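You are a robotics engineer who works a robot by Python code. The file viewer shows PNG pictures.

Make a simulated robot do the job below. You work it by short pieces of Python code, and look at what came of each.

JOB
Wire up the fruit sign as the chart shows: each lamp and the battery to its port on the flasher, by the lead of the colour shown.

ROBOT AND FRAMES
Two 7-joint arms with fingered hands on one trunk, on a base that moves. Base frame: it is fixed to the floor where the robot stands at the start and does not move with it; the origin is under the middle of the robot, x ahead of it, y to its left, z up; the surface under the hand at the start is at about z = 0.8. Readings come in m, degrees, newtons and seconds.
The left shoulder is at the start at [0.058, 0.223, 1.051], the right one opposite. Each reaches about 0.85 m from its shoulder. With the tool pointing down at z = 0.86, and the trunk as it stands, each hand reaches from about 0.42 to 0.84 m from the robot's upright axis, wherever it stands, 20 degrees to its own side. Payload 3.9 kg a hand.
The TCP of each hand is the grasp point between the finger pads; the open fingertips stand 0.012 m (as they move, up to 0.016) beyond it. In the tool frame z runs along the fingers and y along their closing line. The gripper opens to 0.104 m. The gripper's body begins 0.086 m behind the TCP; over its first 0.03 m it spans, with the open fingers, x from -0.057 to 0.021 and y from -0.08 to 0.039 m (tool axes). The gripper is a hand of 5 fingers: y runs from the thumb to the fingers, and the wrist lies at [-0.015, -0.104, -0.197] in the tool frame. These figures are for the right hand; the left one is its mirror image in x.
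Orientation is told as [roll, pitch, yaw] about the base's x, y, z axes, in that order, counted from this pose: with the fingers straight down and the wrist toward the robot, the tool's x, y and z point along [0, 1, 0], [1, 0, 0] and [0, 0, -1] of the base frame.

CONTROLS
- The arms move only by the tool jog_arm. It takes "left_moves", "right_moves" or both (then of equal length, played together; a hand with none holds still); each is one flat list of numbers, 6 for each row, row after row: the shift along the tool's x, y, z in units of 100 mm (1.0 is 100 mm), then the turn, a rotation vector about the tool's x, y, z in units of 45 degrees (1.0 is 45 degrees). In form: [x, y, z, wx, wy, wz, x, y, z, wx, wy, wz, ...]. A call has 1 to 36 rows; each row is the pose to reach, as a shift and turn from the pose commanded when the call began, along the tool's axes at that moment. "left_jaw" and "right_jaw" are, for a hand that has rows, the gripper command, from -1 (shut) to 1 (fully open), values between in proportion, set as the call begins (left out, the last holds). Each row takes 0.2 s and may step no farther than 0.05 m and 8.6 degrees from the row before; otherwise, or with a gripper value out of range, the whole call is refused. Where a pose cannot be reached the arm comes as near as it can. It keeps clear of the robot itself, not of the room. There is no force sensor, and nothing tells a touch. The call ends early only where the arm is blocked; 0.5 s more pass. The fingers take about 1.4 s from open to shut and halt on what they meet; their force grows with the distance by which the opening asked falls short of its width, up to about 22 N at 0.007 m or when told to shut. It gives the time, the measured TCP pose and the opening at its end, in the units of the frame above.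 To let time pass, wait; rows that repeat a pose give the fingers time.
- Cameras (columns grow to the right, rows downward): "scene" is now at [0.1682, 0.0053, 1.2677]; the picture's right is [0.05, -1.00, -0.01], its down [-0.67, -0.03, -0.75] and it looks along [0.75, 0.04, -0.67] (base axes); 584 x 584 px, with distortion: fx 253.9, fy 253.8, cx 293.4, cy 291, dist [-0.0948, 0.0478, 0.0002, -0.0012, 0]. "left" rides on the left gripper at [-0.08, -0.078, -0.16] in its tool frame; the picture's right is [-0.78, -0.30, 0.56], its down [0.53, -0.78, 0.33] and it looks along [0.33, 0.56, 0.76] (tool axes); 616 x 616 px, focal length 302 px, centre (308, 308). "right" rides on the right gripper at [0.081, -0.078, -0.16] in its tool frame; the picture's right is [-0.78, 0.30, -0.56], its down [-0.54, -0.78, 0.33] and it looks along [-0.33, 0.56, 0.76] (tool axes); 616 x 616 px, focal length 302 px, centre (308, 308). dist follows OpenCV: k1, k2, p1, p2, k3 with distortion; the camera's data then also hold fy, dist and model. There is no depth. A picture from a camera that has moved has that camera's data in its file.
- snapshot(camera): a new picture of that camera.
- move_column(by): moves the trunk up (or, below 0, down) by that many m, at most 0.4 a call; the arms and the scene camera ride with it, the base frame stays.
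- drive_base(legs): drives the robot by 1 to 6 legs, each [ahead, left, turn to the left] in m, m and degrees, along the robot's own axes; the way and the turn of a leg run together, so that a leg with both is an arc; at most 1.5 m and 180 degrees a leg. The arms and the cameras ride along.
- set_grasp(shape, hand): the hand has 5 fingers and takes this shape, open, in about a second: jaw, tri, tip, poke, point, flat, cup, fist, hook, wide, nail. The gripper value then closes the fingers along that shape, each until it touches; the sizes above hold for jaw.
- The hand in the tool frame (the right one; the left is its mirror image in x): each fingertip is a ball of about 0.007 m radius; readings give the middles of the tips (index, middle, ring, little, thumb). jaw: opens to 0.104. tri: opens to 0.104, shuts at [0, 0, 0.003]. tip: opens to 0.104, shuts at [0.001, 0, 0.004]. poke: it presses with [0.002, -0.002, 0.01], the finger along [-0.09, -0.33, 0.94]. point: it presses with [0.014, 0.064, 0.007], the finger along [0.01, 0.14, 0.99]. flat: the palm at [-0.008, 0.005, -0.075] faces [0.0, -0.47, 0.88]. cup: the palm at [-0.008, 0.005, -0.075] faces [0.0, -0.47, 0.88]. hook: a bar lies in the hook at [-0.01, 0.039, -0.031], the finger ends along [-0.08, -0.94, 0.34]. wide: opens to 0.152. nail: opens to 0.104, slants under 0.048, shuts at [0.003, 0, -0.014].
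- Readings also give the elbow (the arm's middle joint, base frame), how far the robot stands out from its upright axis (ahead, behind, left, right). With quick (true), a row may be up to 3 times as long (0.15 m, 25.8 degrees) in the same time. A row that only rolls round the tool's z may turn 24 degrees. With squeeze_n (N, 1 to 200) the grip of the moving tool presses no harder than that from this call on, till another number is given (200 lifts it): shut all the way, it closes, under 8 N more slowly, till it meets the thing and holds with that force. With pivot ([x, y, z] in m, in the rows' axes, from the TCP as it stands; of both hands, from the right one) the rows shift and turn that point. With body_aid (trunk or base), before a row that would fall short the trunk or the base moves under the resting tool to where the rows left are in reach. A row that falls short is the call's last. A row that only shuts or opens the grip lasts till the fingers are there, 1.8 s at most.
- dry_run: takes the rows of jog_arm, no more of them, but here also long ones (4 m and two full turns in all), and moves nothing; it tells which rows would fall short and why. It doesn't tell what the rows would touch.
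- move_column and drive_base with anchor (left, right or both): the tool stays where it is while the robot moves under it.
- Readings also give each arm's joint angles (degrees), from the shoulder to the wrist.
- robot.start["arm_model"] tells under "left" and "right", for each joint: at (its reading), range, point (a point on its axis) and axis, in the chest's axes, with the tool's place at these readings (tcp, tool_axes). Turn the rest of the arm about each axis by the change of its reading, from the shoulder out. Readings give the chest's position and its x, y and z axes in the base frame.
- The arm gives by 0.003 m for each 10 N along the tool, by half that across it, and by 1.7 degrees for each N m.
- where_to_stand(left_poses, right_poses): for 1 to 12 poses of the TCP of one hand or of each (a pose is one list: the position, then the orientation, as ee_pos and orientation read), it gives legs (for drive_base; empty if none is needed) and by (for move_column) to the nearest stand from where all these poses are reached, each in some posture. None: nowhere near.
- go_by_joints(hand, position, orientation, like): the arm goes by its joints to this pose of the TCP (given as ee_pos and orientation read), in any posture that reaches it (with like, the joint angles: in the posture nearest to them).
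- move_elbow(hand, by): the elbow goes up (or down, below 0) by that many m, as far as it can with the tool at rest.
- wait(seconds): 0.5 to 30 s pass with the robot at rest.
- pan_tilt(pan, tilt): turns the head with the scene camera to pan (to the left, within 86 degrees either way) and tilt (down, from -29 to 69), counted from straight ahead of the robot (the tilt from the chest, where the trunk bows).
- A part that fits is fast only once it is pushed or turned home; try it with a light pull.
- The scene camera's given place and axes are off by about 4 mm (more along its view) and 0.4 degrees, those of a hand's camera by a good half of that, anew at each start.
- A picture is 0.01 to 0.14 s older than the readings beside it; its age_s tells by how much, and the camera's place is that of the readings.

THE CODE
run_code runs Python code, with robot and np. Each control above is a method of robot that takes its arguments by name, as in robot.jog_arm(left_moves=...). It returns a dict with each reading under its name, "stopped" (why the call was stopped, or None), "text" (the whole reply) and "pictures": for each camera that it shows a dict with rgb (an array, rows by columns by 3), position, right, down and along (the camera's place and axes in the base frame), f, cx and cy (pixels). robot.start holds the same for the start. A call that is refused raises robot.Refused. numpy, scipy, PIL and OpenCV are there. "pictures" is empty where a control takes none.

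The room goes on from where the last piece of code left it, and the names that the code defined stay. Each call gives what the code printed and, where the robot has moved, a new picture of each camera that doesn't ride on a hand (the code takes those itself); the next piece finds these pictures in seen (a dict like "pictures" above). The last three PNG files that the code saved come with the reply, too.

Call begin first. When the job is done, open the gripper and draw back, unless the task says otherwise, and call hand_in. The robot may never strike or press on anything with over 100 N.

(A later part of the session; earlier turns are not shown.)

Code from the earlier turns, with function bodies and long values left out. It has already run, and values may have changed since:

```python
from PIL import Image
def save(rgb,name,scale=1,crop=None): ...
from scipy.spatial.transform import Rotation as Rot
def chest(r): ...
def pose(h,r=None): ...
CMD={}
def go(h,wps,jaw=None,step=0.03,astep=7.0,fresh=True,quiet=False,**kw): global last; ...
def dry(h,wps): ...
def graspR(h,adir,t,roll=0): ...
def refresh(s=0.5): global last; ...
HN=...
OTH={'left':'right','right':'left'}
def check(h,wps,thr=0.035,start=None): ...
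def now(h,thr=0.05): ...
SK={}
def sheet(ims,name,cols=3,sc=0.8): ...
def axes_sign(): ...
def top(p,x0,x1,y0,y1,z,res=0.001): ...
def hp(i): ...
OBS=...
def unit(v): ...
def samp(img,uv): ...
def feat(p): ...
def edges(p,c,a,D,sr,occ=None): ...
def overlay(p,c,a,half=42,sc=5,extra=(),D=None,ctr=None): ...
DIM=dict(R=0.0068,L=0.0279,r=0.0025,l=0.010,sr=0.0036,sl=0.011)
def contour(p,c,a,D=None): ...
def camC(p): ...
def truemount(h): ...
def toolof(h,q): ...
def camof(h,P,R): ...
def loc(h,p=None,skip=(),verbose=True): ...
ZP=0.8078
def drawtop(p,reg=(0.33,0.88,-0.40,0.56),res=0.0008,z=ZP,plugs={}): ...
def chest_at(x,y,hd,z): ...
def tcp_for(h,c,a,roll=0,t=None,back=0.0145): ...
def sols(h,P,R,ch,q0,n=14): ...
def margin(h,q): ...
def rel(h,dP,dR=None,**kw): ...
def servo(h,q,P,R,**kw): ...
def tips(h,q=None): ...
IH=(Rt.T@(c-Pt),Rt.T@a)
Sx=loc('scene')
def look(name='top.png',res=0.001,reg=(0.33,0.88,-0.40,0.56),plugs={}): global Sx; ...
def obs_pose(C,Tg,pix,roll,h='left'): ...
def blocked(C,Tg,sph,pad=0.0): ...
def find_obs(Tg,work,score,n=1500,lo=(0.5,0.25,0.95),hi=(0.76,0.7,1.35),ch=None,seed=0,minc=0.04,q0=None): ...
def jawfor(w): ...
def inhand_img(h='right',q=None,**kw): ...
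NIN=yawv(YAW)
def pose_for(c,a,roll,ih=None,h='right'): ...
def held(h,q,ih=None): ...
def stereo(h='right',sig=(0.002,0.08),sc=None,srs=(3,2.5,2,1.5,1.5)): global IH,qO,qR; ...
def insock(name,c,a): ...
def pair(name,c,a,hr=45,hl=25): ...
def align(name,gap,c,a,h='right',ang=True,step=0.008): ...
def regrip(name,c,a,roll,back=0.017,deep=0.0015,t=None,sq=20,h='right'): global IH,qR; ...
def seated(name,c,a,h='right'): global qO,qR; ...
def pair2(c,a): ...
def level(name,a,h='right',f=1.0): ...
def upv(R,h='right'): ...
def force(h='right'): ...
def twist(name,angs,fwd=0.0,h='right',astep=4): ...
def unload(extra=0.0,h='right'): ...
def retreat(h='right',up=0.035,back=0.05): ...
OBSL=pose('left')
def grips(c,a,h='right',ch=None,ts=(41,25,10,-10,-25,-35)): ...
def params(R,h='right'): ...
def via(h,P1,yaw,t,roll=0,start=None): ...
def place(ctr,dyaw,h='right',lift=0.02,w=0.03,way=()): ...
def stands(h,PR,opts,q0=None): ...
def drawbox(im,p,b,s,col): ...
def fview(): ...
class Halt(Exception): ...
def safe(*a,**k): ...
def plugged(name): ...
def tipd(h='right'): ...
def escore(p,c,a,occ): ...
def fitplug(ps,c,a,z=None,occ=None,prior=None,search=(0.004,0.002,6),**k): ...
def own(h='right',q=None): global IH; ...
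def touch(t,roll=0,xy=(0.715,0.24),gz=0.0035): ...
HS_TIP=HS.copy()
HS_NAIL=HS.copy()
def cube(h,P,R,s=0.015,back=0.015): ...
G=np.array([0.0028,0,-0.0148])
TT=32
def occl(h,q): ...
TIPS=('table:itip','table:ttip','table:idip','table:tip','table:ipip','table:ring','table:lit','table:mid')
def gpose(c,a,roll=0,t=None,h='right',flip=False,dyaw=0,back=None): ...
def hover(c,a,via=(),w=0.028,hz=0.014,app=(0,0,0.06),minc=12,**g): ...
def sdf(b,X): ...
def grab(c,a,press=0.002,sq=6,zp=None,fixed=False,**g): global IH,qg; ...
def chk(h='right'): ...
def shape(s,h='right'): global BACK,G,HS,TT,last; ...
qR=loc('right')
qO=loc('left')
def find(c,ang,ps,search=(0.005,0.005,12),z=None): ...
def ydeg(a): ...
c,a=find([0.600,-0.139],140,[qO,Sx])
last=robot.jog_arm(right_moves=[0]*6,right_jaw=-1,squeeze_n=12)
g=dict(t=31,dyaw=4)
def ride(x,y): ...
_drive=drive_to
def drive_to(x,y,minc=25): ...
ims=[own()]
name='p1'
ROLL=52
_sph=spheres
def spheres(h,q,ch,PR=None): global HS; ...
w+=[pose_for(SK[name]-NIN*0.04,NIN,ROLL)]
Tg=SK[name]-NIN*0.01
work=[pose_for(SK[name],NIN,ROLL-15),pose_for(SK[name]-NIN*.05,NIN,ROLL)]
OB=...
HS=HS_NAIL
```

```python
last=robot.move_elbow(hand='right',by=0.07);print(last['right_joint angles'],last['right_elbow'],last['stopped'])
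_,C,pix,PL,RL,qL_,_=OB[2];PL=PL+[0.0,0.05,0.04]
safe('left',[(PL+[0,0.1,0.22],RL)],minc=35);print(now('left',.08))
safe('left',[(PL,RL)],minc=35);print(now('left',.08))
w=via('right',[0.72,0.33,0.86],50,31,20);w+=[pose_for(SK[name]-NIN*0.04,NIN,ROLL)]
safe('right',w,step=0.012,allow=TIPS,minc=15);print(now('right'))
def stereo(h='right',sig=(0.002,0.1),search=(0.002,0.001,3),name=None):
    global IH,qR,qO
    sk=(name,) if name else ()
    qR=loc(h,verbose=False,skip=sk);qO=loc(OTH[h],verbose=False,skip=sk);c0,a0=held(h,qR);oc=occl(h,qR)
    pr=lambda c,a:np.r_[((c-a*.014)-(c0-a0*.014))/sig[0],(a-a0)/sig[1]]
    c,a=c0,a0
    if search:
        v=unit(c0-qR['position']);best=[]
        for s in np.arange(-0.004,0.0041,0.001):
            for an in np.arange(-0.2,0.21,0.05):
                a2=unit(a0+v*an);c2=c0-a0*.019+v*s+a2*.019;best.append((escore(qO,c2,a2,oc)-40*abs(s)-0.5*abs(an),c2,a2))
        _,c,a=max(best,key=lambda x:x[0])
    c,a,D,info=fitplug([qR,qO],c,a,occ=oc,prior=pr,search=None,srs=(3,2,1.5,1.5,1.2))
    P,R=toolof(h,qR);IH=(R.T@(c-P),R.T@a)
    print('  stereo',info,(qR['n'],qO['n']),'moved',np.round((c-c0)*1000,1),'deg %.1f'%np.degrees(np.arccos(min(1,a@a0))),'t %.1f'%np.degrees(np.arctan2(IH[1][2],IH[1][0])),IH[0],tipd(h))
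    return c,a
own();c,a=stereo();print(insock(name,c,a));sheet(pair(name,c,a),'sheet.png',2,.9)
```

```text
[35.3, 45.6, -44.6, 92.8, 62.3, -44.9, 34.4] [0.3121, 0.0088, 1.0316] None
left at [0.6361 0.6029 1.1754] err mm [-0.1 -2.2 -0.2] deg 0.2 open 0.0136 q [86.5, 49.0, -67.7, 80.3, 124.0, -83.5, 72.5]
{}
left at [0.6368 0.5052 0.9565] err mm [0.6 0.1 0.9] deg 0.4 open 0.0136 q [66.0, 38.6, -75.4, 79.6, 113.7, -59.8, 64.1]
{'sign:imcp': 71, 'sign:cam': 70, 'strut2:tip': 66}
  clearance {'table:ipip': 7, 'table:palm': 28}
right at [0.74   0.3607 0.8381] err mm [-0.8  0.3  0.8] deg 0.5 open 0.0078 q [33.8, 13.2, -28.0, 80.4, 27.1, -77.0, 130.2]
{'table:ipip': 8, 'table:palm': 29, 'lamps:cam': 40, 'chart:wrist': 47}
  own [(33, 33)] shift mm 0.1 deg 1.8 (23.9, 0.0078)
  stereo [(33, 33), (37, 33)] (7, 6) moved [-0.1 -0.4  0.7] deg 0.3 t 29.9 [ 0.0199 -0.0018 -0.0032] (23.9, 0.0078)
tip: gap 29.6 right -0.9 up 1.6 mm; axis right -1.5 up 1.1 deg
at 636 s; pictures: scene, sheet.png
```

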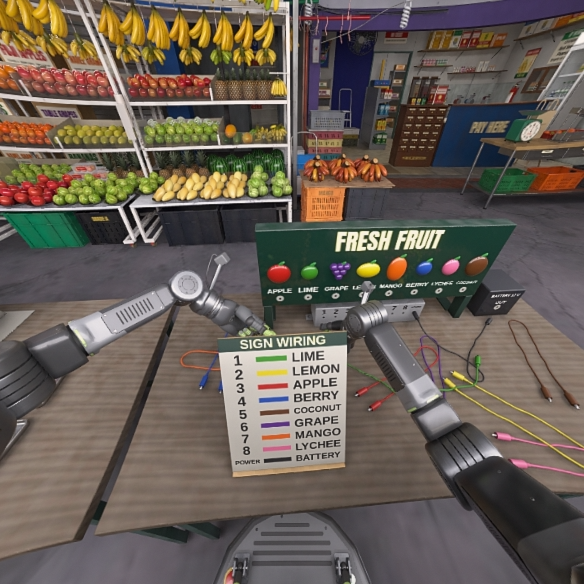

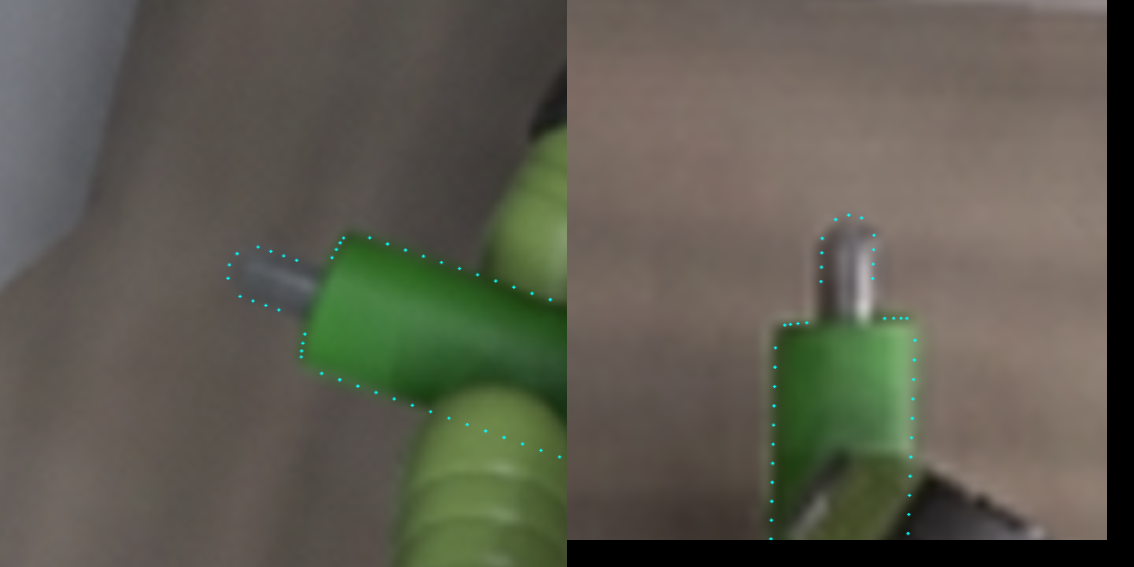

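```python
def handsph(h,P,R,w=None):
    S=(HS_NAIL if last[h+'_shape']=='nail' else HS_TIP).copy();f=np.array(last[h+'_fingertips'])
    d=(w if w is not None else (f[0][1]-f[4][1])/2)-0.02
    S[[0,1,2],1]+=d*np.array([1,.9,.6]);S[[5,6,7],1]-=d*np.array([1,.9,.4])
    if h=='left': S[:,0]*=-1
    X=list(P+S[:,:3]@R.T);r=list(S[:,3]);n=list(HN);r[16]=0;cb=cube(h,P,R,0.0105,0.013)
    for v in [[i,j,k] for i in(-1,1) for j in(-1,1) for k in(-1,1)]: X.append(cb[0]+cb[2]@(cb[1]*v));r.append(.002);n.append('cam')
    return np.array(X),np.array(r),n
def hclear(P,R,h='right',thr=0.02,w=None):
    X,r,n=handsph(h,P,R,w);o={}
    for k,b in OBS.items():
        d=sdf(b,X)-r
        for i in np.argsort(d)[:2]:
            if d[i]<thr: o.setdefault(k+':'+n[i],round(d[i]*1000))
    return o
for roll in (35,45,52,60,68):
    print(roll,hclear(*pose_for(SK[name],NIN,roll)))
```

```text
35 {'sign:cam': 13, 'lamps:cam': 0, 'flasher:itip': 12, 'flasher:ttip': 14}
45 {'table:idip': 16, 'table:ipip': 16, 'sign:cam': 13, 'lamps:cam': 10, 'flasher:itip': 12, 'flasher:ttip': 14}
52 {'table:ipip': 10, 'table:idip': 13, 'sign:cam': 13, 'lamps:cam': 2, 'flasher:itip': 12, 'flasher:ttip': 14}
60 {'table:ipip': 3, 'table:idip': 9, 'sign:cam': 13, 'lamps:cam': 3, 'flasher:itip': 12, 'flasher:ttip': 14}
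68 {'table:ipip': -3, 'table:idip': 6, 'sign:cam': 13, 'lamps:cam': 12, 'flasher:itip': 12, 'flasher:ttip': 14}
at 636 s; pictures: none, as the robot has not moved
```

```python
def resync(h='right'): CMD[h]=toolof(h,qR)
def approach(name,roll,tol=0.0006):
    global c,a
    resync()
    go('right',[pose_for(SK[name]-NIN*0.018,NIN,roll)],fresh=False,step=0.008,quiet=True);refresh(.5)
    n,r,u=axes_sign()
    for k in range(6):
        c,a=stereo(search=None,name=name);print('  ',insock(name,c,a));d=c+a*DIM['l']-SK[name]
        e=np.hypot(d@r,d@u);ang=np.degrees(np.arccos(min(1,a@NIN)))
        if k and e<tol*(1+.25*(k>2)+.3*(k>3)) and -d@n<0.0045: return True
        align(name,0.0035 if k==0 else 0.0025,c,a,ang=ang>1.5);refresh(.5)
    return False
ROLL=45
ok=approach(name,ROLL);ims=pair(name,c,a)
if ok:
    resync();gap=-(c+a*DIM['l']-SK[name])@NIN
    rel('right',NIN*(gap+0.003),step=0.002,quiet=True);qR=loc('right',skip=(name,),verbose=False)
    c,a=stereo(search=None,name=name);print(insock(name,c,a),force())
    twist(name,[7,-7,0],0.004)
    c,a=stereo(search=None,name=name);print(insock(name,c,a),force());ims+=pair(name,c,a)
sheet(ims,'sheet.png',2,.8)
```

```text
stereo [(33, 33), (36, 32)] (7, 5) moved [ 0.  -0.   0.2] deg 1.1 t 29.0 [ 0.02   -0.0018 -0.0033] (23.9, 0.0078)
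   tip: gap 8.9 right 0.4 up 0.6 mm; axis right 0.4 up 1.1 deg
  stereo [(33, 32), (36, 29)] (7, 5) moved [ 0.   0.1 -0.2] deg 0.9 t 29.8 [ 0.0199 -0.0017 -0.0031] (23.9, 0.0078)
   tip: gap 3.5 right 0.5 up -0.7 mm; axis right 0.1 up 0.2 deg
  stereo [(33, 33), (33, 30)] (7, 5) moved [-0.  -0.   0.1] deg 0.7 t 29.2 [ 0.02   -0.0018 -0.0032] (23.9, 0.0078)
   tip: gap 2.6 right 0.2 up 0.4 mm; axis right 0.3 up 0.8 deg
  stereo [(33, 30), (31, 26)] (7, 5) moved [-0.2 -0.2  0.2] deg 0.4 t 28.9 [ 0.02   -0.0018 -0.0036] (22.4, 0.0078)
tip: gap -2.0 right 0.1 up -0.1 mm; axis right 0.6 up 0.8 deg cmd-actual mm: fwd 0.8 up 0.7 side -0.2 | N fwd 6 up 4 side -1
  stereo [(34, 33), (33, 24)] (7, 6) moved [-0.9  1.   0.2] deg 3.6 t 28.4 [ 0.0189 -0.0027 -0.0034] (22.7, 0.0065)
tip: gap -4.9 right 0.0 up 0.2 mm; axis right -1.6 up 3.7 deg cmd-actual mm: fwd 1.0 up 0.0 side -1.5 | N fwd 6 up 2 side -10
at 645 s; pictures: scene, sheet.png
```

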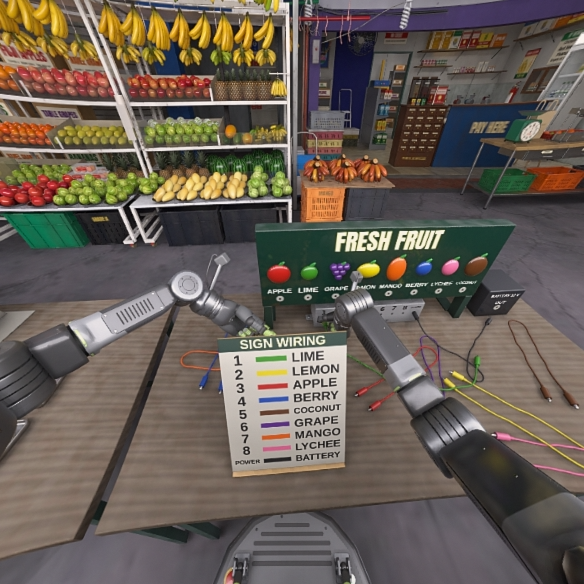

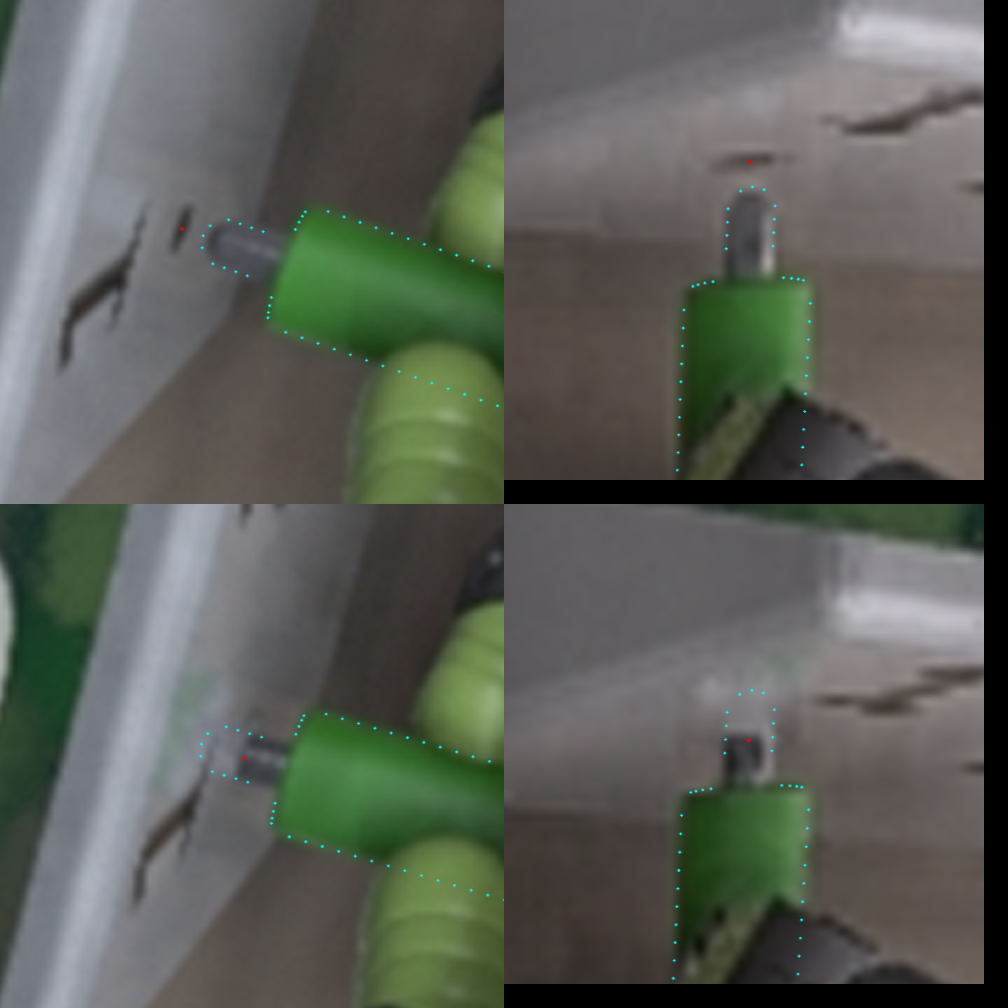

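```python
def depth(name,c,a): return (c+a*DIM['l']-SK[name])@NIN
def seated(name,c,a,h='right',quiet=False):
    global qR,qO
    qR=loc(h,skip=(name,),verbose=False);qO=loc(OTH[h],skip=(name,),verbose=False);n,r,u=axes_sign();oc=occl(h,qR)
    def pr(c,a):
        d=c+a*((SK[name]-c)@n/(a@n))-SK[name];return [d@r/0.0004,d@u/0.0004,a@r/0.15,a@u/0.15]
    best=[];d0=depth(name,c,a)
    for dp in np.arange(max(0.001,d0-0.003),min(0.0111,d0+0.0051),0.001):
        for ar in (-.12,-.06,0,.06,.12):
            for au in (-.06,0,.06,.12,.18):
                a2=unit(n+r*ar+u*au);c2=SK[name]+a2*(dp-DIM['l']);best.append((escore(qR,c2,a2,oc)+escore(qO,c2,a2,oc),c2,a2))
    _,c,a=max(best,key=lambda x:x[0])
    c,a,D,info=fitplug([qR,qO],c,a,occ=oc,prior=pr,search=None,srs=(2,1.5,1.5,1.2))
    P,R=toolof(h,qR);f=np.array(last[h+'_fingertips']);gp=P+R@((f[0]+f[4])/2);dd=gp-c
    if not quiet: print('   depth %.1f axis r %.1f u %.1f'%(depth(name,c,a)*1e3,np.degrees(a@r),np.degrees(a@u)),info,'grip back %.1f above %.1f'%(-dd@a*1e3,(dd-a*(dd@a))@upv(R)*1e3),tipd(h),force(h).split('|')[0])
    return c,a
def neutral(fwd,h='right'):
    """aim = where the tool is, plus a push along the socket"""
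    P,R=toolof(h,qR);rel(h,P-CMD[h][0]+NIN*fwd,step=0.002,quiet=True)
c,a=seated(name,c,a)
level(name,a);c,a=seated(name,c,a)
twist(name,[7,-7,0],0.002);c,a=seated(name,c,a);ims=pair2(c,a)
print(hclear(*toolof('right',qR)))
sheet(ims,'sheet.png',2,.9)
```

```text
depth 4.9 axis r -1.7 u 3.9 [(33, 31), (33, 23)] grip back 19.3 above 1.4 (22.7, 0.0065) cmd-actual mm: fwd 1.1 up 0.0 side -1.5 
   depth 5.3 axis r 2.3 u -0.1 [(33, 33), (32, 28)] grip back 19.3 above 1.3 (22.7, 0.0064) cmd-actual mm: fwd 0.7 up 0.9 side -0.9 
   depth 6.2 axis r 0.8 u 0.8 [(33, 31), (33, 32)] grip back 19.3 above 1.8 (23.0, 0.0065) cmd-actual mm: fwd 1.2 up 0.6 side -1.6 
{'table:idip': 17, 'table:ipip': 18, 'sign:cam': 5, 'lamps:cam': 2, 'flasher:tip': 14, 'flasher:itip': 15}
at 648 s; pictures: scene, sheet.png
```

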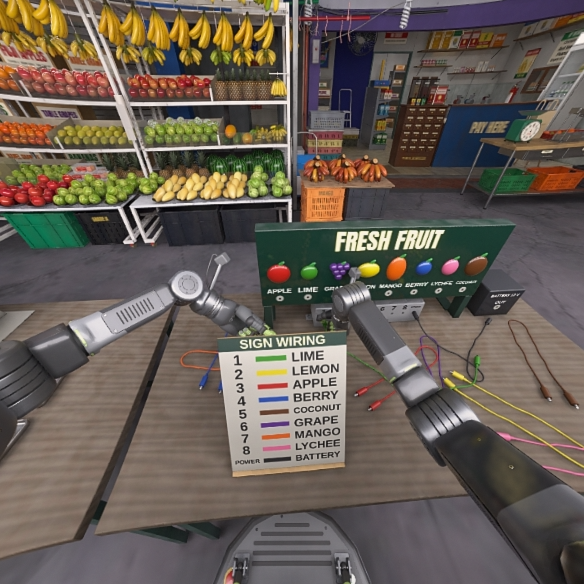

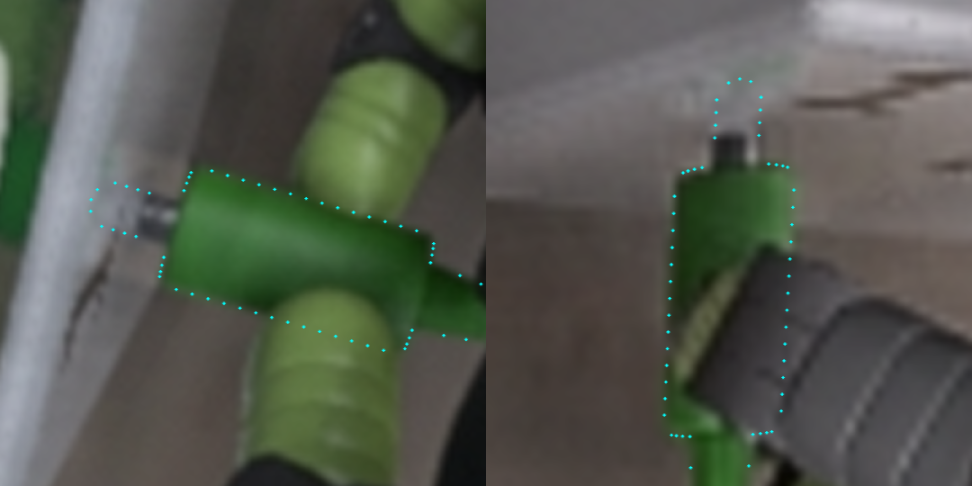

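```python
def letgo(h='right',w=0.026):
    neutral(0.0,h);rel(h,[0,0,0],jaw=jawfor(w),quiet=True)
def backoff(h='right'):
    U=upv(CMD[h][1]);P,R=CMD[h]
    w=[(P+U*0.006-NIN*0.003,R),(P+U*0.025-NIN*0.012,R),(P+U*0.035-NIN*0.04+[0,0,0.035],R)]
    return go(h,w,fresh=False,step=0.01,quiet=True)
def tipgrip(name,c,a,roll,t=42,back=0.018,deep=0.0015,sq=20,h='right',w=0.028):
    global qR
    R=graspR(h,NIN,t,roll);U=upv(R);tgt=lambda c,a:c-a*back-R@(G+[0,-0.0005,0])-U*deep
    P=tgt(c,a);print('  at full depth',hclear(SK[name]-NIN*back-R@G-U*deep,R,w=0.012),'open',hclear(P,R,thr=.008,w=w/2+.0075))
    safe(h,[(P+U*0.03-NIN*0.02,R),(P+U*0.016,R)],jaw=jawfor(w),step=0.012,allow=TIPS+('itip','ttip','idip','tip','ipip','mid','ring'),minc=5,quiet=True)
    c,a=seated(name,c,a);resync();P=tgt(c,a)
    go(h,[(P,R)],fresh=False,step=0.005,quiet=True);qR=loc(h,skip=(name,),verbose=False);e=toolof(h,qR)[0]-P
    rel(h,-e,jaw=jawfor(0.020),quiet=True);qR=loc(h,skip=(name,),verbose=False);print('  regrip err',np.round(e*1e3,1),np.round((toolof(h,qR)[0]-P)*1e3,1));resync()
    rel(h,[0,0,0],jaw=-1,squeeze_n=sq,quiet=True);refresh(0.5)
    return seated(name,c,a)
letgo();backoff();shape('tip')
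c,a=tipgrip(name,c,a,ROLL);ims=pair2(c,a);sheet(ims,'sheet.png',2,.9)
```

```text
at full depth {'flasher:itip': 10, 'flasher:ttip': 11} open {}
  clearance {'table:ipip': 32, 'sign:tip': 30, 'flasher:itip': 14, 'chart:wrist': 20}
   depth 6.1 axis r 0.1 u 1.8 [(30, 30), (43, 42)] grip back 17.3 above 14.4 (39.4, 0.0284) cmd-actual mm: fwd -0.9 up -0.2 side -0.2 
  regrip err [-0.3  0.6  1.3] [ 0.6 -0.1  0.2]
   depth 6.0 axis r -1.4 u 2.3 [(33, 32), (26, 24)] grip back 17.5 above -1.8 (22.2, 0.0048) cmd-actual mm: fwd 0.1 up 0.3 side -0.4
at 660 s; pictures: scene, sheet.png
```

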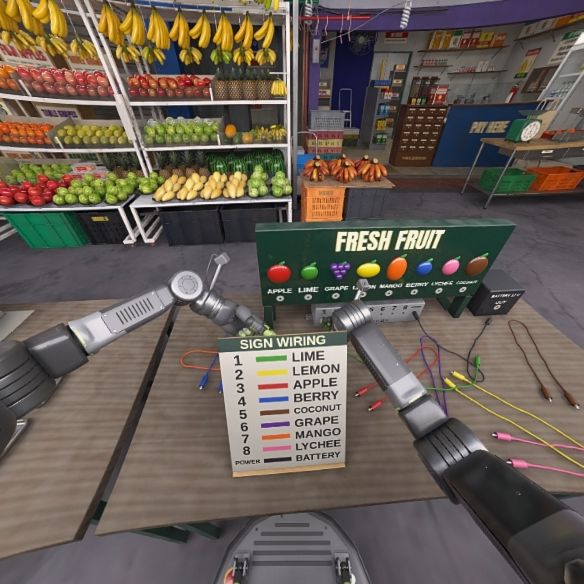

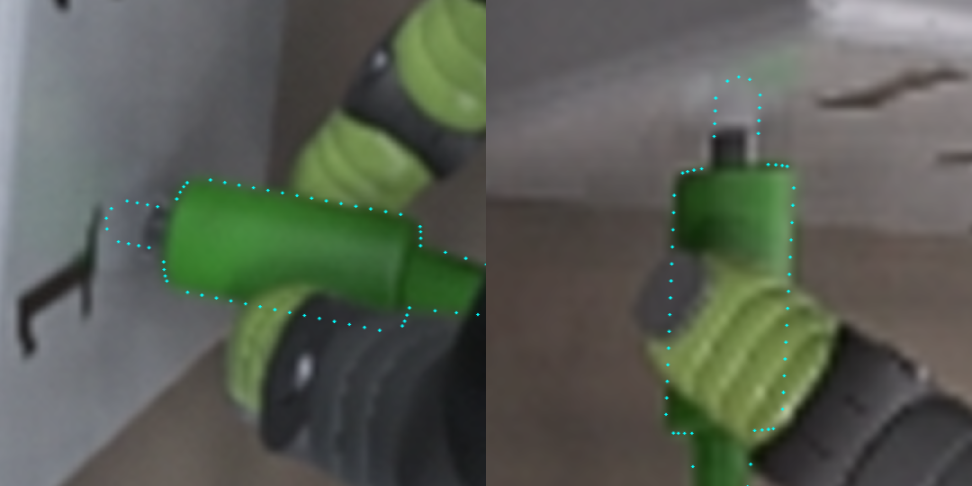

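```python
def twist(name,angs,fwd=0.0,h='right',astep=4,minc=6):
    P,R=CMD[h];Pm,Rm=toolof(h,qR);off=P-Pm;o=SK[name];w=[]
    for i,an in enumerate(angs):
        for j,s in enumerate(np.linspace(angs[i-1] if i else 0,an,4)[1:]):
            dR=Rot.from_rotvec(NIN*np.radians(s)).as_matrix()
            w.append((o+dR@(Pm-o)+dR@off+NIN*fwd*min(1,(3*i+j+1)/(3*len(angs)-2)),dR@R))
    cl,e,_=check(h,w,0.02);bad={k:v for k,v in cl.items() if v<minc and k.split(':')[1] in('fore','wrist','upper','cuff','palm2') or k.startswith('arm')and v<minc}
    if bad: raise Halt('twist too close %s'%bad)
    return go(h,w,fresh=False,astep=astep,quiet=True)
def home(name,c,a,angs=(11,-9,0),h='right',over=0.0036,nmax=6):
    hit=0
    for k in range(nmax):
        d=depth(name,c,a)
        if d<0.0095 and np.degrees(np.arccos(min(1,a@NIN)))>2.0: level(name,a,f=0.8);c,a=seated(name,c,a,quiet=True)
        cur=(CMD[h][0]-toolof(h,qR)[0])@NIN
        twist(name,list(angs),over+min(0.002,max(0,0.0104-d))-cur);refresh(.5)
        c,a=seated(name,c,a);d2=depth(name,c,a)
        if last[h+'_opening']<0.002: raise Halt('grip slipped')
        if d2>0.0099: hit+=1
        if hit>=1 and d2-d<0.0005 or hit>=2: break
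    return c,a
def release(name,c,a,h='right'):
    neutral(0.0005);c,a=seated(name,c,a,quiet=True);rel(h,[0,0,0],jaw=jawfor(0.026),quiet=True)
    U=upv(CMD[h][1]);rel(h,U*0.016-NIN*0.002,step=0.006,quiet=True);refresh(.5)
    c,a=seated(name,c,a);return c,a
c,a=home(name,c,a,angs=(13,-4,0));ims=pair2(c,a)
c,a=release(name,c,a);ims+=pair2(c,a);sheet(ims,'sheet.png',4,.75)
```

```text
depth 6.3 axis r -2.7 u 3.6 [(33, 31), (25, 24)] grip back 16.3 above -1.8 (22.4, 0.0047) cmd-actual mm: fwd 3.4 up -0.2 side -1.6 
   depth 8.8 axis r -1.7 u 2.4 [(34, 34), (25, 23)] grip back 16.4 above -1.9 (22.6, 0.0046) cmd-actual mm: fwd 2.8 up 0.0 side -2.4 
   depth 10.4 axis r 0.0 u 0.1 [(33, 33), (24, 22)] grip back 15.9 above -2.3 (23.6, 0.0045) cmd-actual mm: fwd 3.1 up 0.4 side -1.7 
   depth 10.3 axis r -0.2 u 0.2 [(34, 34), (25, 25)] grip back 16.0 above -3.0 (22.0, 0.0045) cmd-actual mm: fwd 3.3 up 0.4 side -1.8 
   depth 10.5 axis r 0.0 u -0.0 [(33, 32), (43, 43)] grip back 17.0 above 13.5 (41.9, 0.0287) cmd-actual mm: fwd 0.5 up 0.2 side -0.6
at 681 s; pictures: scene, sheet.png
```

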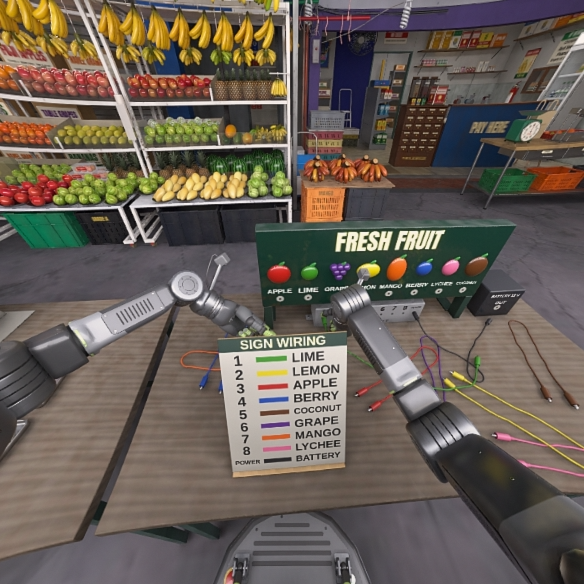

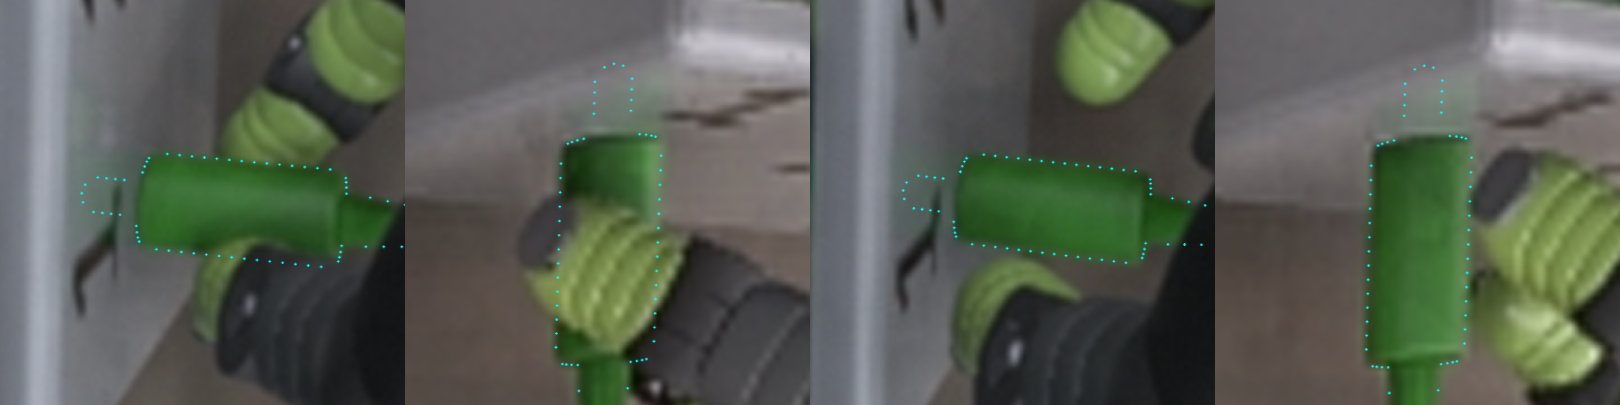

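```python
plugged('p1');OBS1=pose('left')
P,R=CMD['right'];U=upv(R)
go('right',[(P+U*0.02-NIN*0.01,R),(P+U*0.07-NIN*0.05,R)],fresh=False,step=0.012,quiet=True)
safe('right',via('right',[0.66,0.12,0.98],45,35,10),quiet=True)
shape('nail');BACK=0.0195;go('right',[pose('right')],jaw=jawfor(0.028),quiet=True)
safe('left',[(OBS1[0]+[0,0.1,0.22],OBS1[1]),(OBS1[0]+[-0.03,0.1,0.28],OBS1[1])],minc=35,quiet=True)
drive_to(0.13,0.15)
safe('right',via('right',[0.60,-0.22,0.95],110,25),quiet=True)
qR=loc('right');look();Image.fromarray(drawtop(qR,(0.50,0.86,-0.25,0.20),0.0005,z=ZP)).save('top2.png')
```

```text
base [0.1319, 0.1512, 0.1] None {} {}
  loc right 13 of 13 [ 0.   0.2 -0.7] [-0.    0.02 -0.01]
at 697 s; pictures: scene, top.png, top2.png
```

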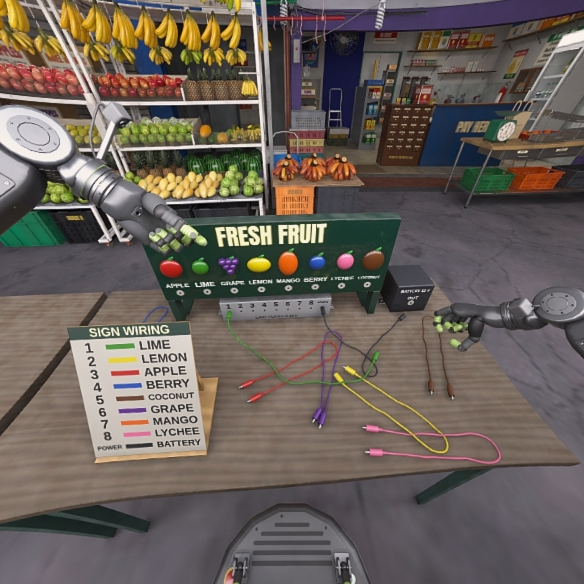

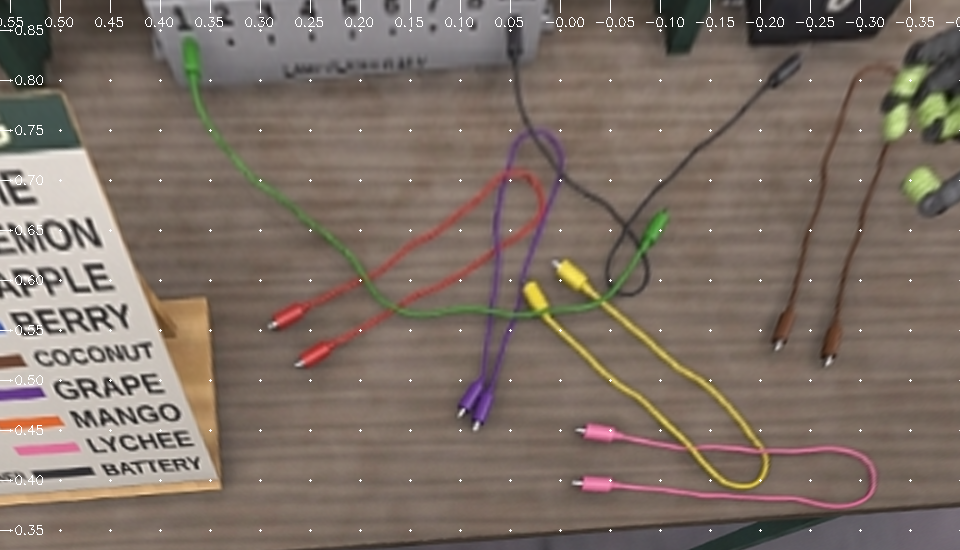

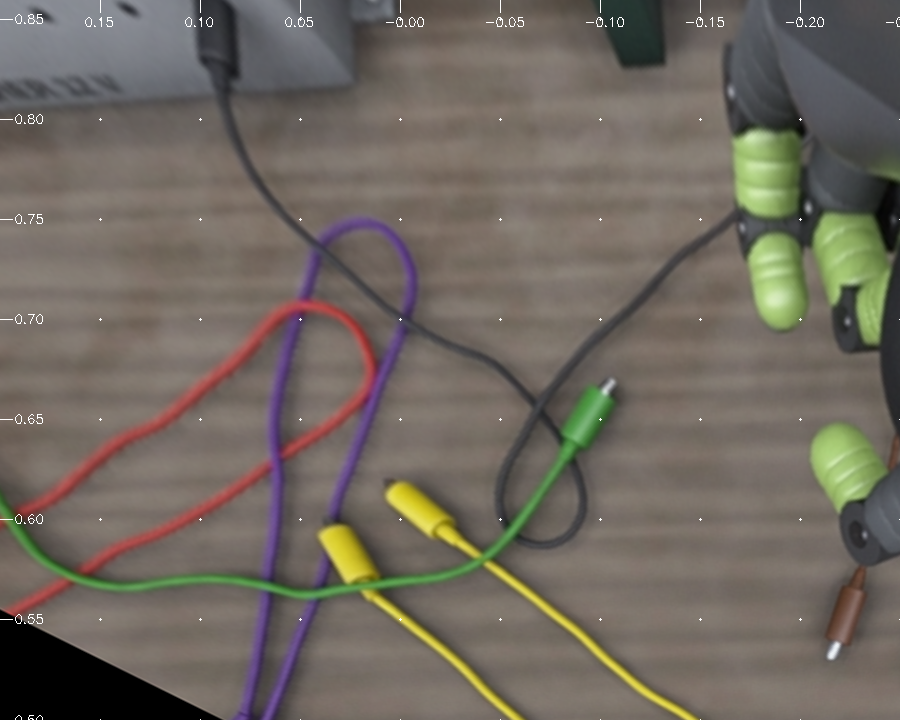

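```python
c,a=find([0.663,-0.102],-30,[qR,Sx])
drive_to(0.16,0.27)
g=dict(t=29,dyaw=4,roll=7,back=0.016)
P,R=gpose(c,a,**g)
safe('right',via('right',P+[0,0,0.09],ydeg(a)+4,29,7),quiet=True)
hover(c,a,**g)
q=loc('right');c,a,D,info=fitplug([q],c,a,z=ZP,occ=occl('right',q));print(c,ydeg(a),info)
sheet([overlay(q,c,a,80,4)],'sheet.png',1,1)
```

```text
found [ 0.6633 -0.101   0.8078] yaw -30.5 [(50, 43), (50, 44)]
base [0.1593, 0.268, 0.0] None {} {}
  clearance {'table:itip': 10, 'table:palm': 30}
right at [ 0.6544 -0.0934  0.8076] err mm [-0.1  0.  -0. ] deg 0.2 open 0.028 q [21.6, 15.7, -14.9, 87.8, -20.9, -103.1, 132.2]
  loc right 0 of 0 [0. 0. 0.] [0. 0. 0.]
[ 0.6636 -0.1005  0.8078] -31.02251998533977 [(38, 29)]
at 706 s; pictures: scene, sheet.png
```

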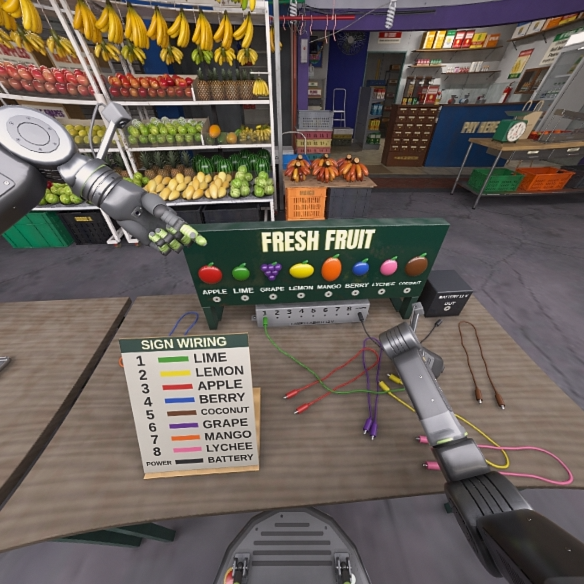

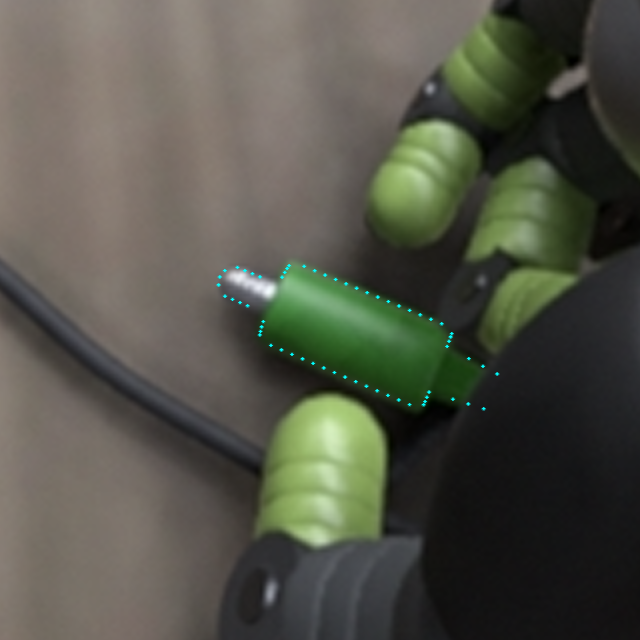

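```python
ims=grab(c,a,sq=10,press=-0.0005,**g)
rel('right',[0,0,0.006],quiet=True);rel('right',a*0.05+[-0.004,-0.006,0],step=0.01,quiet=True);ims.append(own())
q=loc('right',verbose=False);c,a=held('right',q);a[2]=0;a=unit(a);c[2]=ZP
rel('right',[0,0,-0.005],quiet=True);rel('right',[0,0,0],jaw=jawfor(0.03),quiet=True);rel('right',[0,0,0.014],step=0.006,quiet=True);refresh(.5)
q=loc('right',verbose=False);c,a=find(c,ydeg(a),[q],search=(0.006,0.006,15));ims.append(overlay(q,c,a,70,3))
sheet(ims,'sheet.png',3,.9)
```

```text
plug [ 0.6636 -0.1005  0.8078] [ 0.8581 -0.5134 -0.    ] [(36, 28)] n 0
  plug [ 0.6634 -0.0984  0.8078] [ 0.8586 -0.5126 -0.    ] [(31, 27)] n 0
  tool err before closing [0.5 1.1 3.1]
  tool err closed [-0.2  1.   2.4] (23.8, 0.0064)
  plug [ 0.6643 -0.0948  0.8078] [ 0.8802 -0.4746  0.    ] [(27, 16)] n 0
  in hand (array([ 0.0154, -0.0014, -0.0049]), array([0.8734, 0.0252, 0.4863]))
  own [(28, 23)] shift mm 1.2 deg 3.9 (24.8, 0.0064)
found [ 0.7012 -0.127   0.8078] yaw -41.0 [(43, 32)]
at 717 s; pictures: scene, sheet.png
```

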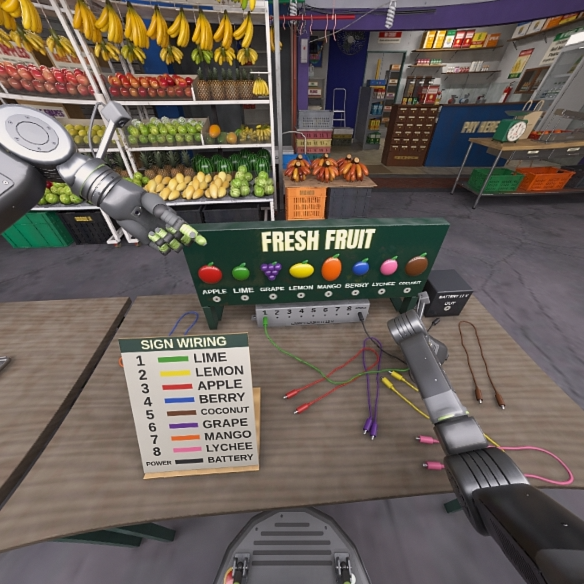

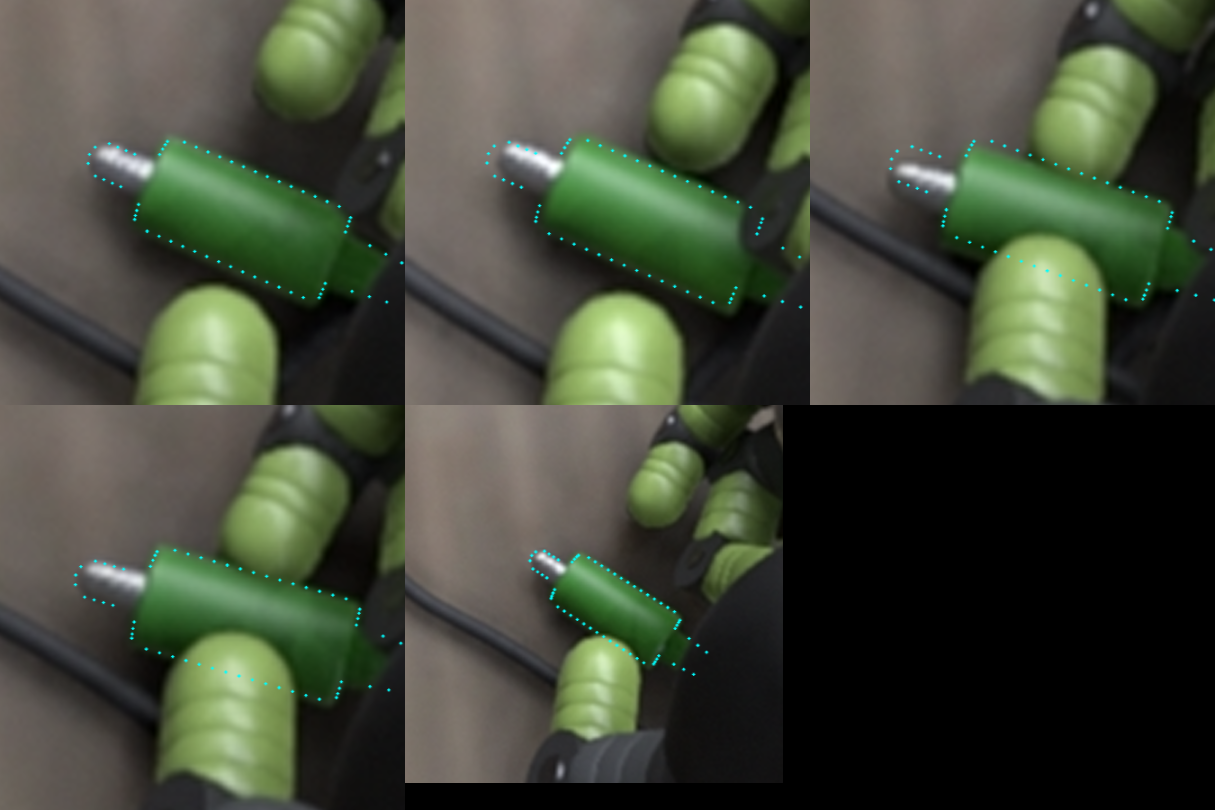

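```python
import inspect
print(c,a,pose('right'),pose('left'))
```

```text
save (rgb, name, scale=1, crop=None)
ori2R (o)
R2ori (R)
ray (p, u, v)
proj (p, X)
onz (p, u, v, z)
tri (obs)
snap (c)
st (r, h)
shape (s, h='right')
fk (h, q, full=False)
chest (r)
pose (h, r=None)
refresh (s=0.5)
sync (h=None)
path_rows (P0, Ra, wps, step=0.03, astep=7.0)
enc (P0, Ra, rows)
go (h, wps, jaw=None, step=0.03, astep=7.0, fresh=True, quiet=False, **kw)
dry (h, wps)
T3 (*obs)
Z (p, s, u, v, z=0.822)
graspR (h, adir, t, roll=0)
yawv (d)
mount (h, p, r)
box (c, half, R=array([[1., 0., 0.],
       [0., 1., 0.],
       [0., 0., 1.]]))
Rz (d)
sdf (b, X)
spheres (h, q, ch, PR=None)
ik (h, P, R, q0, ch, it=60)
clear (h, q, ch, PR=None, other=None)
check (h, wps, thr=0.035, start=None)
now (h, thr=0.05)
safe (*a, **k)
cal (h, plist)
sheet (ims, name, cols=3, sc=0.8)
least_squares (fun, x0, jac='2-point', bounds=(-inf, inf), method='trf', ftol=1e-08, xtol=1e-08, gtol=1e-08, x_scale=None, loss='linear', f_scale=1.0, diff_step=None, tr_solver=None, tr_options=None, jac_sparsity=None, max_nfev=None, verbose=0, args=(), kwargs=None, callback=None, workers=None)
axes_sign ()
rect (p, X, half=0.016, res=0.0002, ax=None)
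findsock (p, name, sr=0.009, dbg=None)
calsafe (h, plist, minc=45)
adj (p, d)
detect (p, sr=0.009, dbg=None)
model (x)
BA (sp=0.0007, sa=0.0015)
top (p, x0, x1, y0, y1, z, res=0.001)
hp (i)
unit (v)
contour (p, c, a, D=None)
samp (img, uv)
feat (p)
edges (p, c, a, D, sr, occ=None)
fitplug (ps, c, a, z=None, occ=None, prior=None, search=(0.004, 0.002, 6), **k)
overlay (p, c, a, half=42, sc=5, extra=(), D=None, ctr=None)
_c0 (p, c, a, D=None)
camC (p)
truemount (h)
toolof (h, q)
camof (h, P, R)
loc (h, p=None, skip=(), verbose=True)
drawtop (p, reg=(0.33, 0.88, -0.4, 0.56), res=0.0008, z=0.8078, plugs={})
chest_at (x, y, hd, z)
tcp_for (h, c, a, roll=0, t=None, back=0.0145)
sols (h, P, R, ch, q0, n=14)
margin (h, q)
drive_to (x, y, minc=25)
rel (h, dP, dR=None, **kw)
servo (h, q, P, R, **kw)
tips (h, q=None)
look (name='top.png', res=0.001, reg=(0.33, 0.88, -0.4, 0.56), plugs={})
obs_pose (C, Tg, pix, roll, h='left')
blocked (C, Tg, sph, pad=0.0)
find_obs (Tg, work, score, n=1500, lo=(0.5, 0.25, 0.95), hi=(0.76, 0.7, 1.35), ch=None, seed=0, minc=0.04, q0=None)
jawfor (w)
occl (h, q)
hover (c, a, via=(), w=0.028, hz=0.014, app=(0, 0, 0.06), minc=12, **g)
inhand_img (h='right', q=None, **kw)
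pose_for (c, a, roll, ih=None, h='right')
held (h, q, ih=None)
stereo (h='right', sig=(0.002, 0.1), search=(0.002, 0.001, 3), name=None)
insock (name, c, a)
pair (name, c, a, hr=45, hl=25)
align (name, gap, c, a, h='right', ang=True, step=0.008)
regrip (name, c, a, roll, back=0.017, deep=0.0015, t=None, sq=20, h='right')
seated (name, c, a, h='right', quiet=False)
pair2 (c, a)
level (name, a, h='right', f=1.0)
upv (R, h='right')
force (h='right')
twist (name, angs, fwd=0.0, h='right', astep=4, minc=6)
unload (extra=0.0, h='right')
retreat (h='right', up=0.035, back=0.05)
grips (c, a, h='right', ch=None, ts=(41, 25, 10, -10, -25, -35))
params (R, h='right')
via (h, P1, yaw, t, roll=0, start=None)
place (ctr, dyaw, h='right', lift=0.02, w=0.03, way=())
stands (h, PR, opts, q0=None)
drawbox (im, p, b, s, col)
fview ()
_safe (h, wps, minc=12, allow=(), **kw)
plugged (name)
tipd (h='right')
escore (p, c, a, occ)
_fit (ps, c, a, z=None, dims=False, occ=None, prior=None, srs=(4, 3, 2.5, 2, 1.5, 1.5), ret=False)
own (h='right', q=None)
touch (t, roll=0, xy=(0.715, 0.24), gz=0.0035)
cube (h, P, R, s=0.015, back=0.015)
gpose (c, a, roll=0, t=None, h='right', flip=False, dyaw=0, back=None)
_sdf (b, X)
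chk (h='right')
find (c, ang, ps, search=(0.005, 0.005, 12), z=None)
ydeg (a)
ride (x, y)
_drive (x, y, hd=0)
_sph (h, q, ch, PR=None)
handsph (h, P, R, w=None)
hclear (P, R, h='right', thr=0.02, w=None)
resync (h='right')
approach (name, roll, tol=0.0006)
depth (name, c, a)
neutral (fwd, h='right')
letgo (h='right', w=0.026)
backoff (h='right')
tipgrip (name, c, a, roll, t=42, back=0.018, deep=0.0015, sq=20, h='right', w=0.028)
home (name, c, a, angs=(11, -9, 0), h='right', over=0.0036, nmax=6)
release (name, c, a, h='right')
[ 0.7012 -0.127   0.8078] [ 0.7547 -0.6561 -0.0002] (array([ 0.693 , -0.1216,  0.8078]), array([[ 0.7516, -0.4456,  0.4864],
       [-0.4484, -0.8859, -0.1188],
       [ 0.4838, -0.1288, -0.8657]])) (array([0.6099, 0.4245, 1.2363]), array([[-0.6249,  0.6127, -0.4838],
       [ 0.5386, -0.1102, -0.8353],
       [-0.5651, -0.7826, -0.2611]]))
at 717 s; pictures: none, as the robot has not moved
```

```python
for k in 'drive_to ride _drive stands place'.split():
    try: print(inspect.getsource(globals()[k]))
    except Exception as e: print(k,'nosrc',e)
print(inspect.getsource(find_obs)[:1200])
for k,b in OBS.items(): print(k,b[0],b[1])
print(DIM,G,TT,BACK)
look()
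q=loc('right');save(q['rgb'],'r.png',1.5)
```

```text
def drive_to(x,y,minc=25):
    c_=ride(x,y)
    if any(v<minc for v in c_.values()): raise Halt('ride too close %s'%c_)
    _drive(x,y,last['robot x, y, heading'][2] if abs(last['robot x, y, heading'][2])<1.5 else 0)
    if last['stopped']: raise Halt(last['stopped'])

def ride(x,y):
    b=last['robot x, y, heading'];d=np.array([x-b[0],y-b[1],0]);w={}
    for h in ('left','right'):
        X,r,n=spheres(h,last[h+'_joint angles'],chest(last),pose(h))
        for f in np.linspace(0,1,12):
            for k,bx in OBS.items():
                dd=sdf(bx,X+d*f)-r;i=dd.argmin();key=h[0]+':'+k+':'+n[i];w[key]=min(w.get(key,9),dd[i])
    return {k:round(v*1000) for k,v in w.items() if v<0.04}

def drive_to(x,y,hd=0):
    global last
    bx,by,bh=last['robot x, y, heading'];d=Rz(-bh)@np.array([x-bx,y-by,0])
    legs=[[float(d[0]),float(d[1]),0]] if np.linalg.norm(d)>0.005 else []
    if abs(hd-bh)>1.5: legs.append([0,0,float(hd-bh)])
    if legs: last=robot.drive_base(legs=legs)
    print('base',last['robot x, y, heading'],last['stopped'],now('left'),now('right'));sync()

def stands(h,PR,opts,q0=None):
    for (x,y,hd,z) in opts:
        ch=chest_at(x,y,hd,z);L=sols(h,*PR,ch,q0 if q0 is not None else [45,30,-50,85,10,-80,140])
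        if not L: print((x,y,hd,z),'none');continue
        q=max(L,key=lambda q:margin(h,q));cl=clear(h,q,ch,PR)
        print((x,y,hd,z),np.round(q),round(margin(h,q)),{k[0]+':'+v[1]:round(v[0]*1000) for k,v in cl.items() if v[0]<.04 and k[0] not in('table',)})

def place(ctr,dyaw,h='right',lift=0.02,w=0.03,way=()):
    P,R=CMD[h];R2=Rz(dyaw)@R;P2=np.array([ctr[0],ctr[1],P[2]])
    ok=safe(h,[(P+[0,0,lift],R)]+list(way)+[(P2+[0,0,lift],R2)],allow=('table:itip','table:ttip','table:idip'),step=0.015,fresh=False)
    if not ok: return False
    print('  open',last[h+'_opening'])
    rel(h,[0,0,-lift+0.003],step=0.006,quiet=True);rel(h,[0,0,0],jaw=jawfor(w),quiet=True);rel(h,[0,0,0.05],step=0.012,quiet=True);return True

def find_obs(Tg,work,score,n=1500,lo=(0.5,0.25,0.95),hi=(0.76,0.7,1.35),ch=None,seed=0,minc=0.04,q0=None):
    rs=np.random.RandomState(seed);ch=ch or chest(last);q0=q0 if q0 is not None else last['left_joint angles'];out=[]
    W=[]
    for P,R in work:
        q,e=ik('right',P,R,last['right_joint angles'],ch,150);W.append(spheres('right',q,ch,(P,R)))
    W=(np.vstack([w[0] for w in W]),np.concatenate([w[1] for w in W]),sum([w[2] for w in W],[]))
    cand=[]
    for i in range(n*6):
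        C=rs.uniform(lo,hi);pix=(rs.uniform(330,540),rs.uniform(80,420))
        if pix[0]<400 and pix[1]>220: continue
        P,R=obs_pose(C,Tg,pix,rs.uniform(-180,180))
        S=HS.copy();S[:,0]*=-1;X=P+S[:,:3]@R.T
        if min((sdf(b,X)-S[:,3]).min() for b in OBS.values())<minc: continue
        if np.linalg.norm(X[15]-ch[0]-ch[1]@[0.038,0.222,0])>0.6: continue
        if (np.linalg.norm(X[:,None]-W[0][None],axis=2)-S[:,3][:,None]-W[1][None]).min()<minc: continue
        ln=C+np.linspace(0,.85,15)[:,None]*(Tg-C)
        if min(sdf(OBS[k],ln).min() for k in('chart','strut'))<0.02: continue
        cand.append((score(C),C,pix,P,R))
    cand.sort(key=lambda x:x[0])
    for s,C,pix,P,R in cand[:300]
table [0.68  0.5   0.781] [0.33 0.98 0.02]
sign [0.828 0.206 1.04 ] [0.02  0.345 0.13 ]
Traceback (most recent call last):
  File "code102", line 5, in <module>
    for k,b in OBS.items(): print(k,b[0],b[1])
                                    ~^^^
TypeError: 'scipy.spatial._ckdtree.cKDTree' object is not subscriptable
at 717 s; pictures: none, as the robot has not moved
```

```python
print(DIM,G,TT,BACK)
look()
q=loc('right');save(q['rgb'],'r.png',1.5);save(Sx['rgb'],'s.png',1.6)
```

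```text
{'R': 0.0068, 'L': 0.0279, 'r': 0.0025, 'l': 0.01, 'sr': 0.0036, 'sl': 0.011} [ 0.0028  0.     -0.0148] 32 0.0195
  loc right 1 of 1 [ 0.8 -1.4  0.2] [0.01 0.02 0.02]
at 717 s; pictures: top.png, r.png, s.png
```

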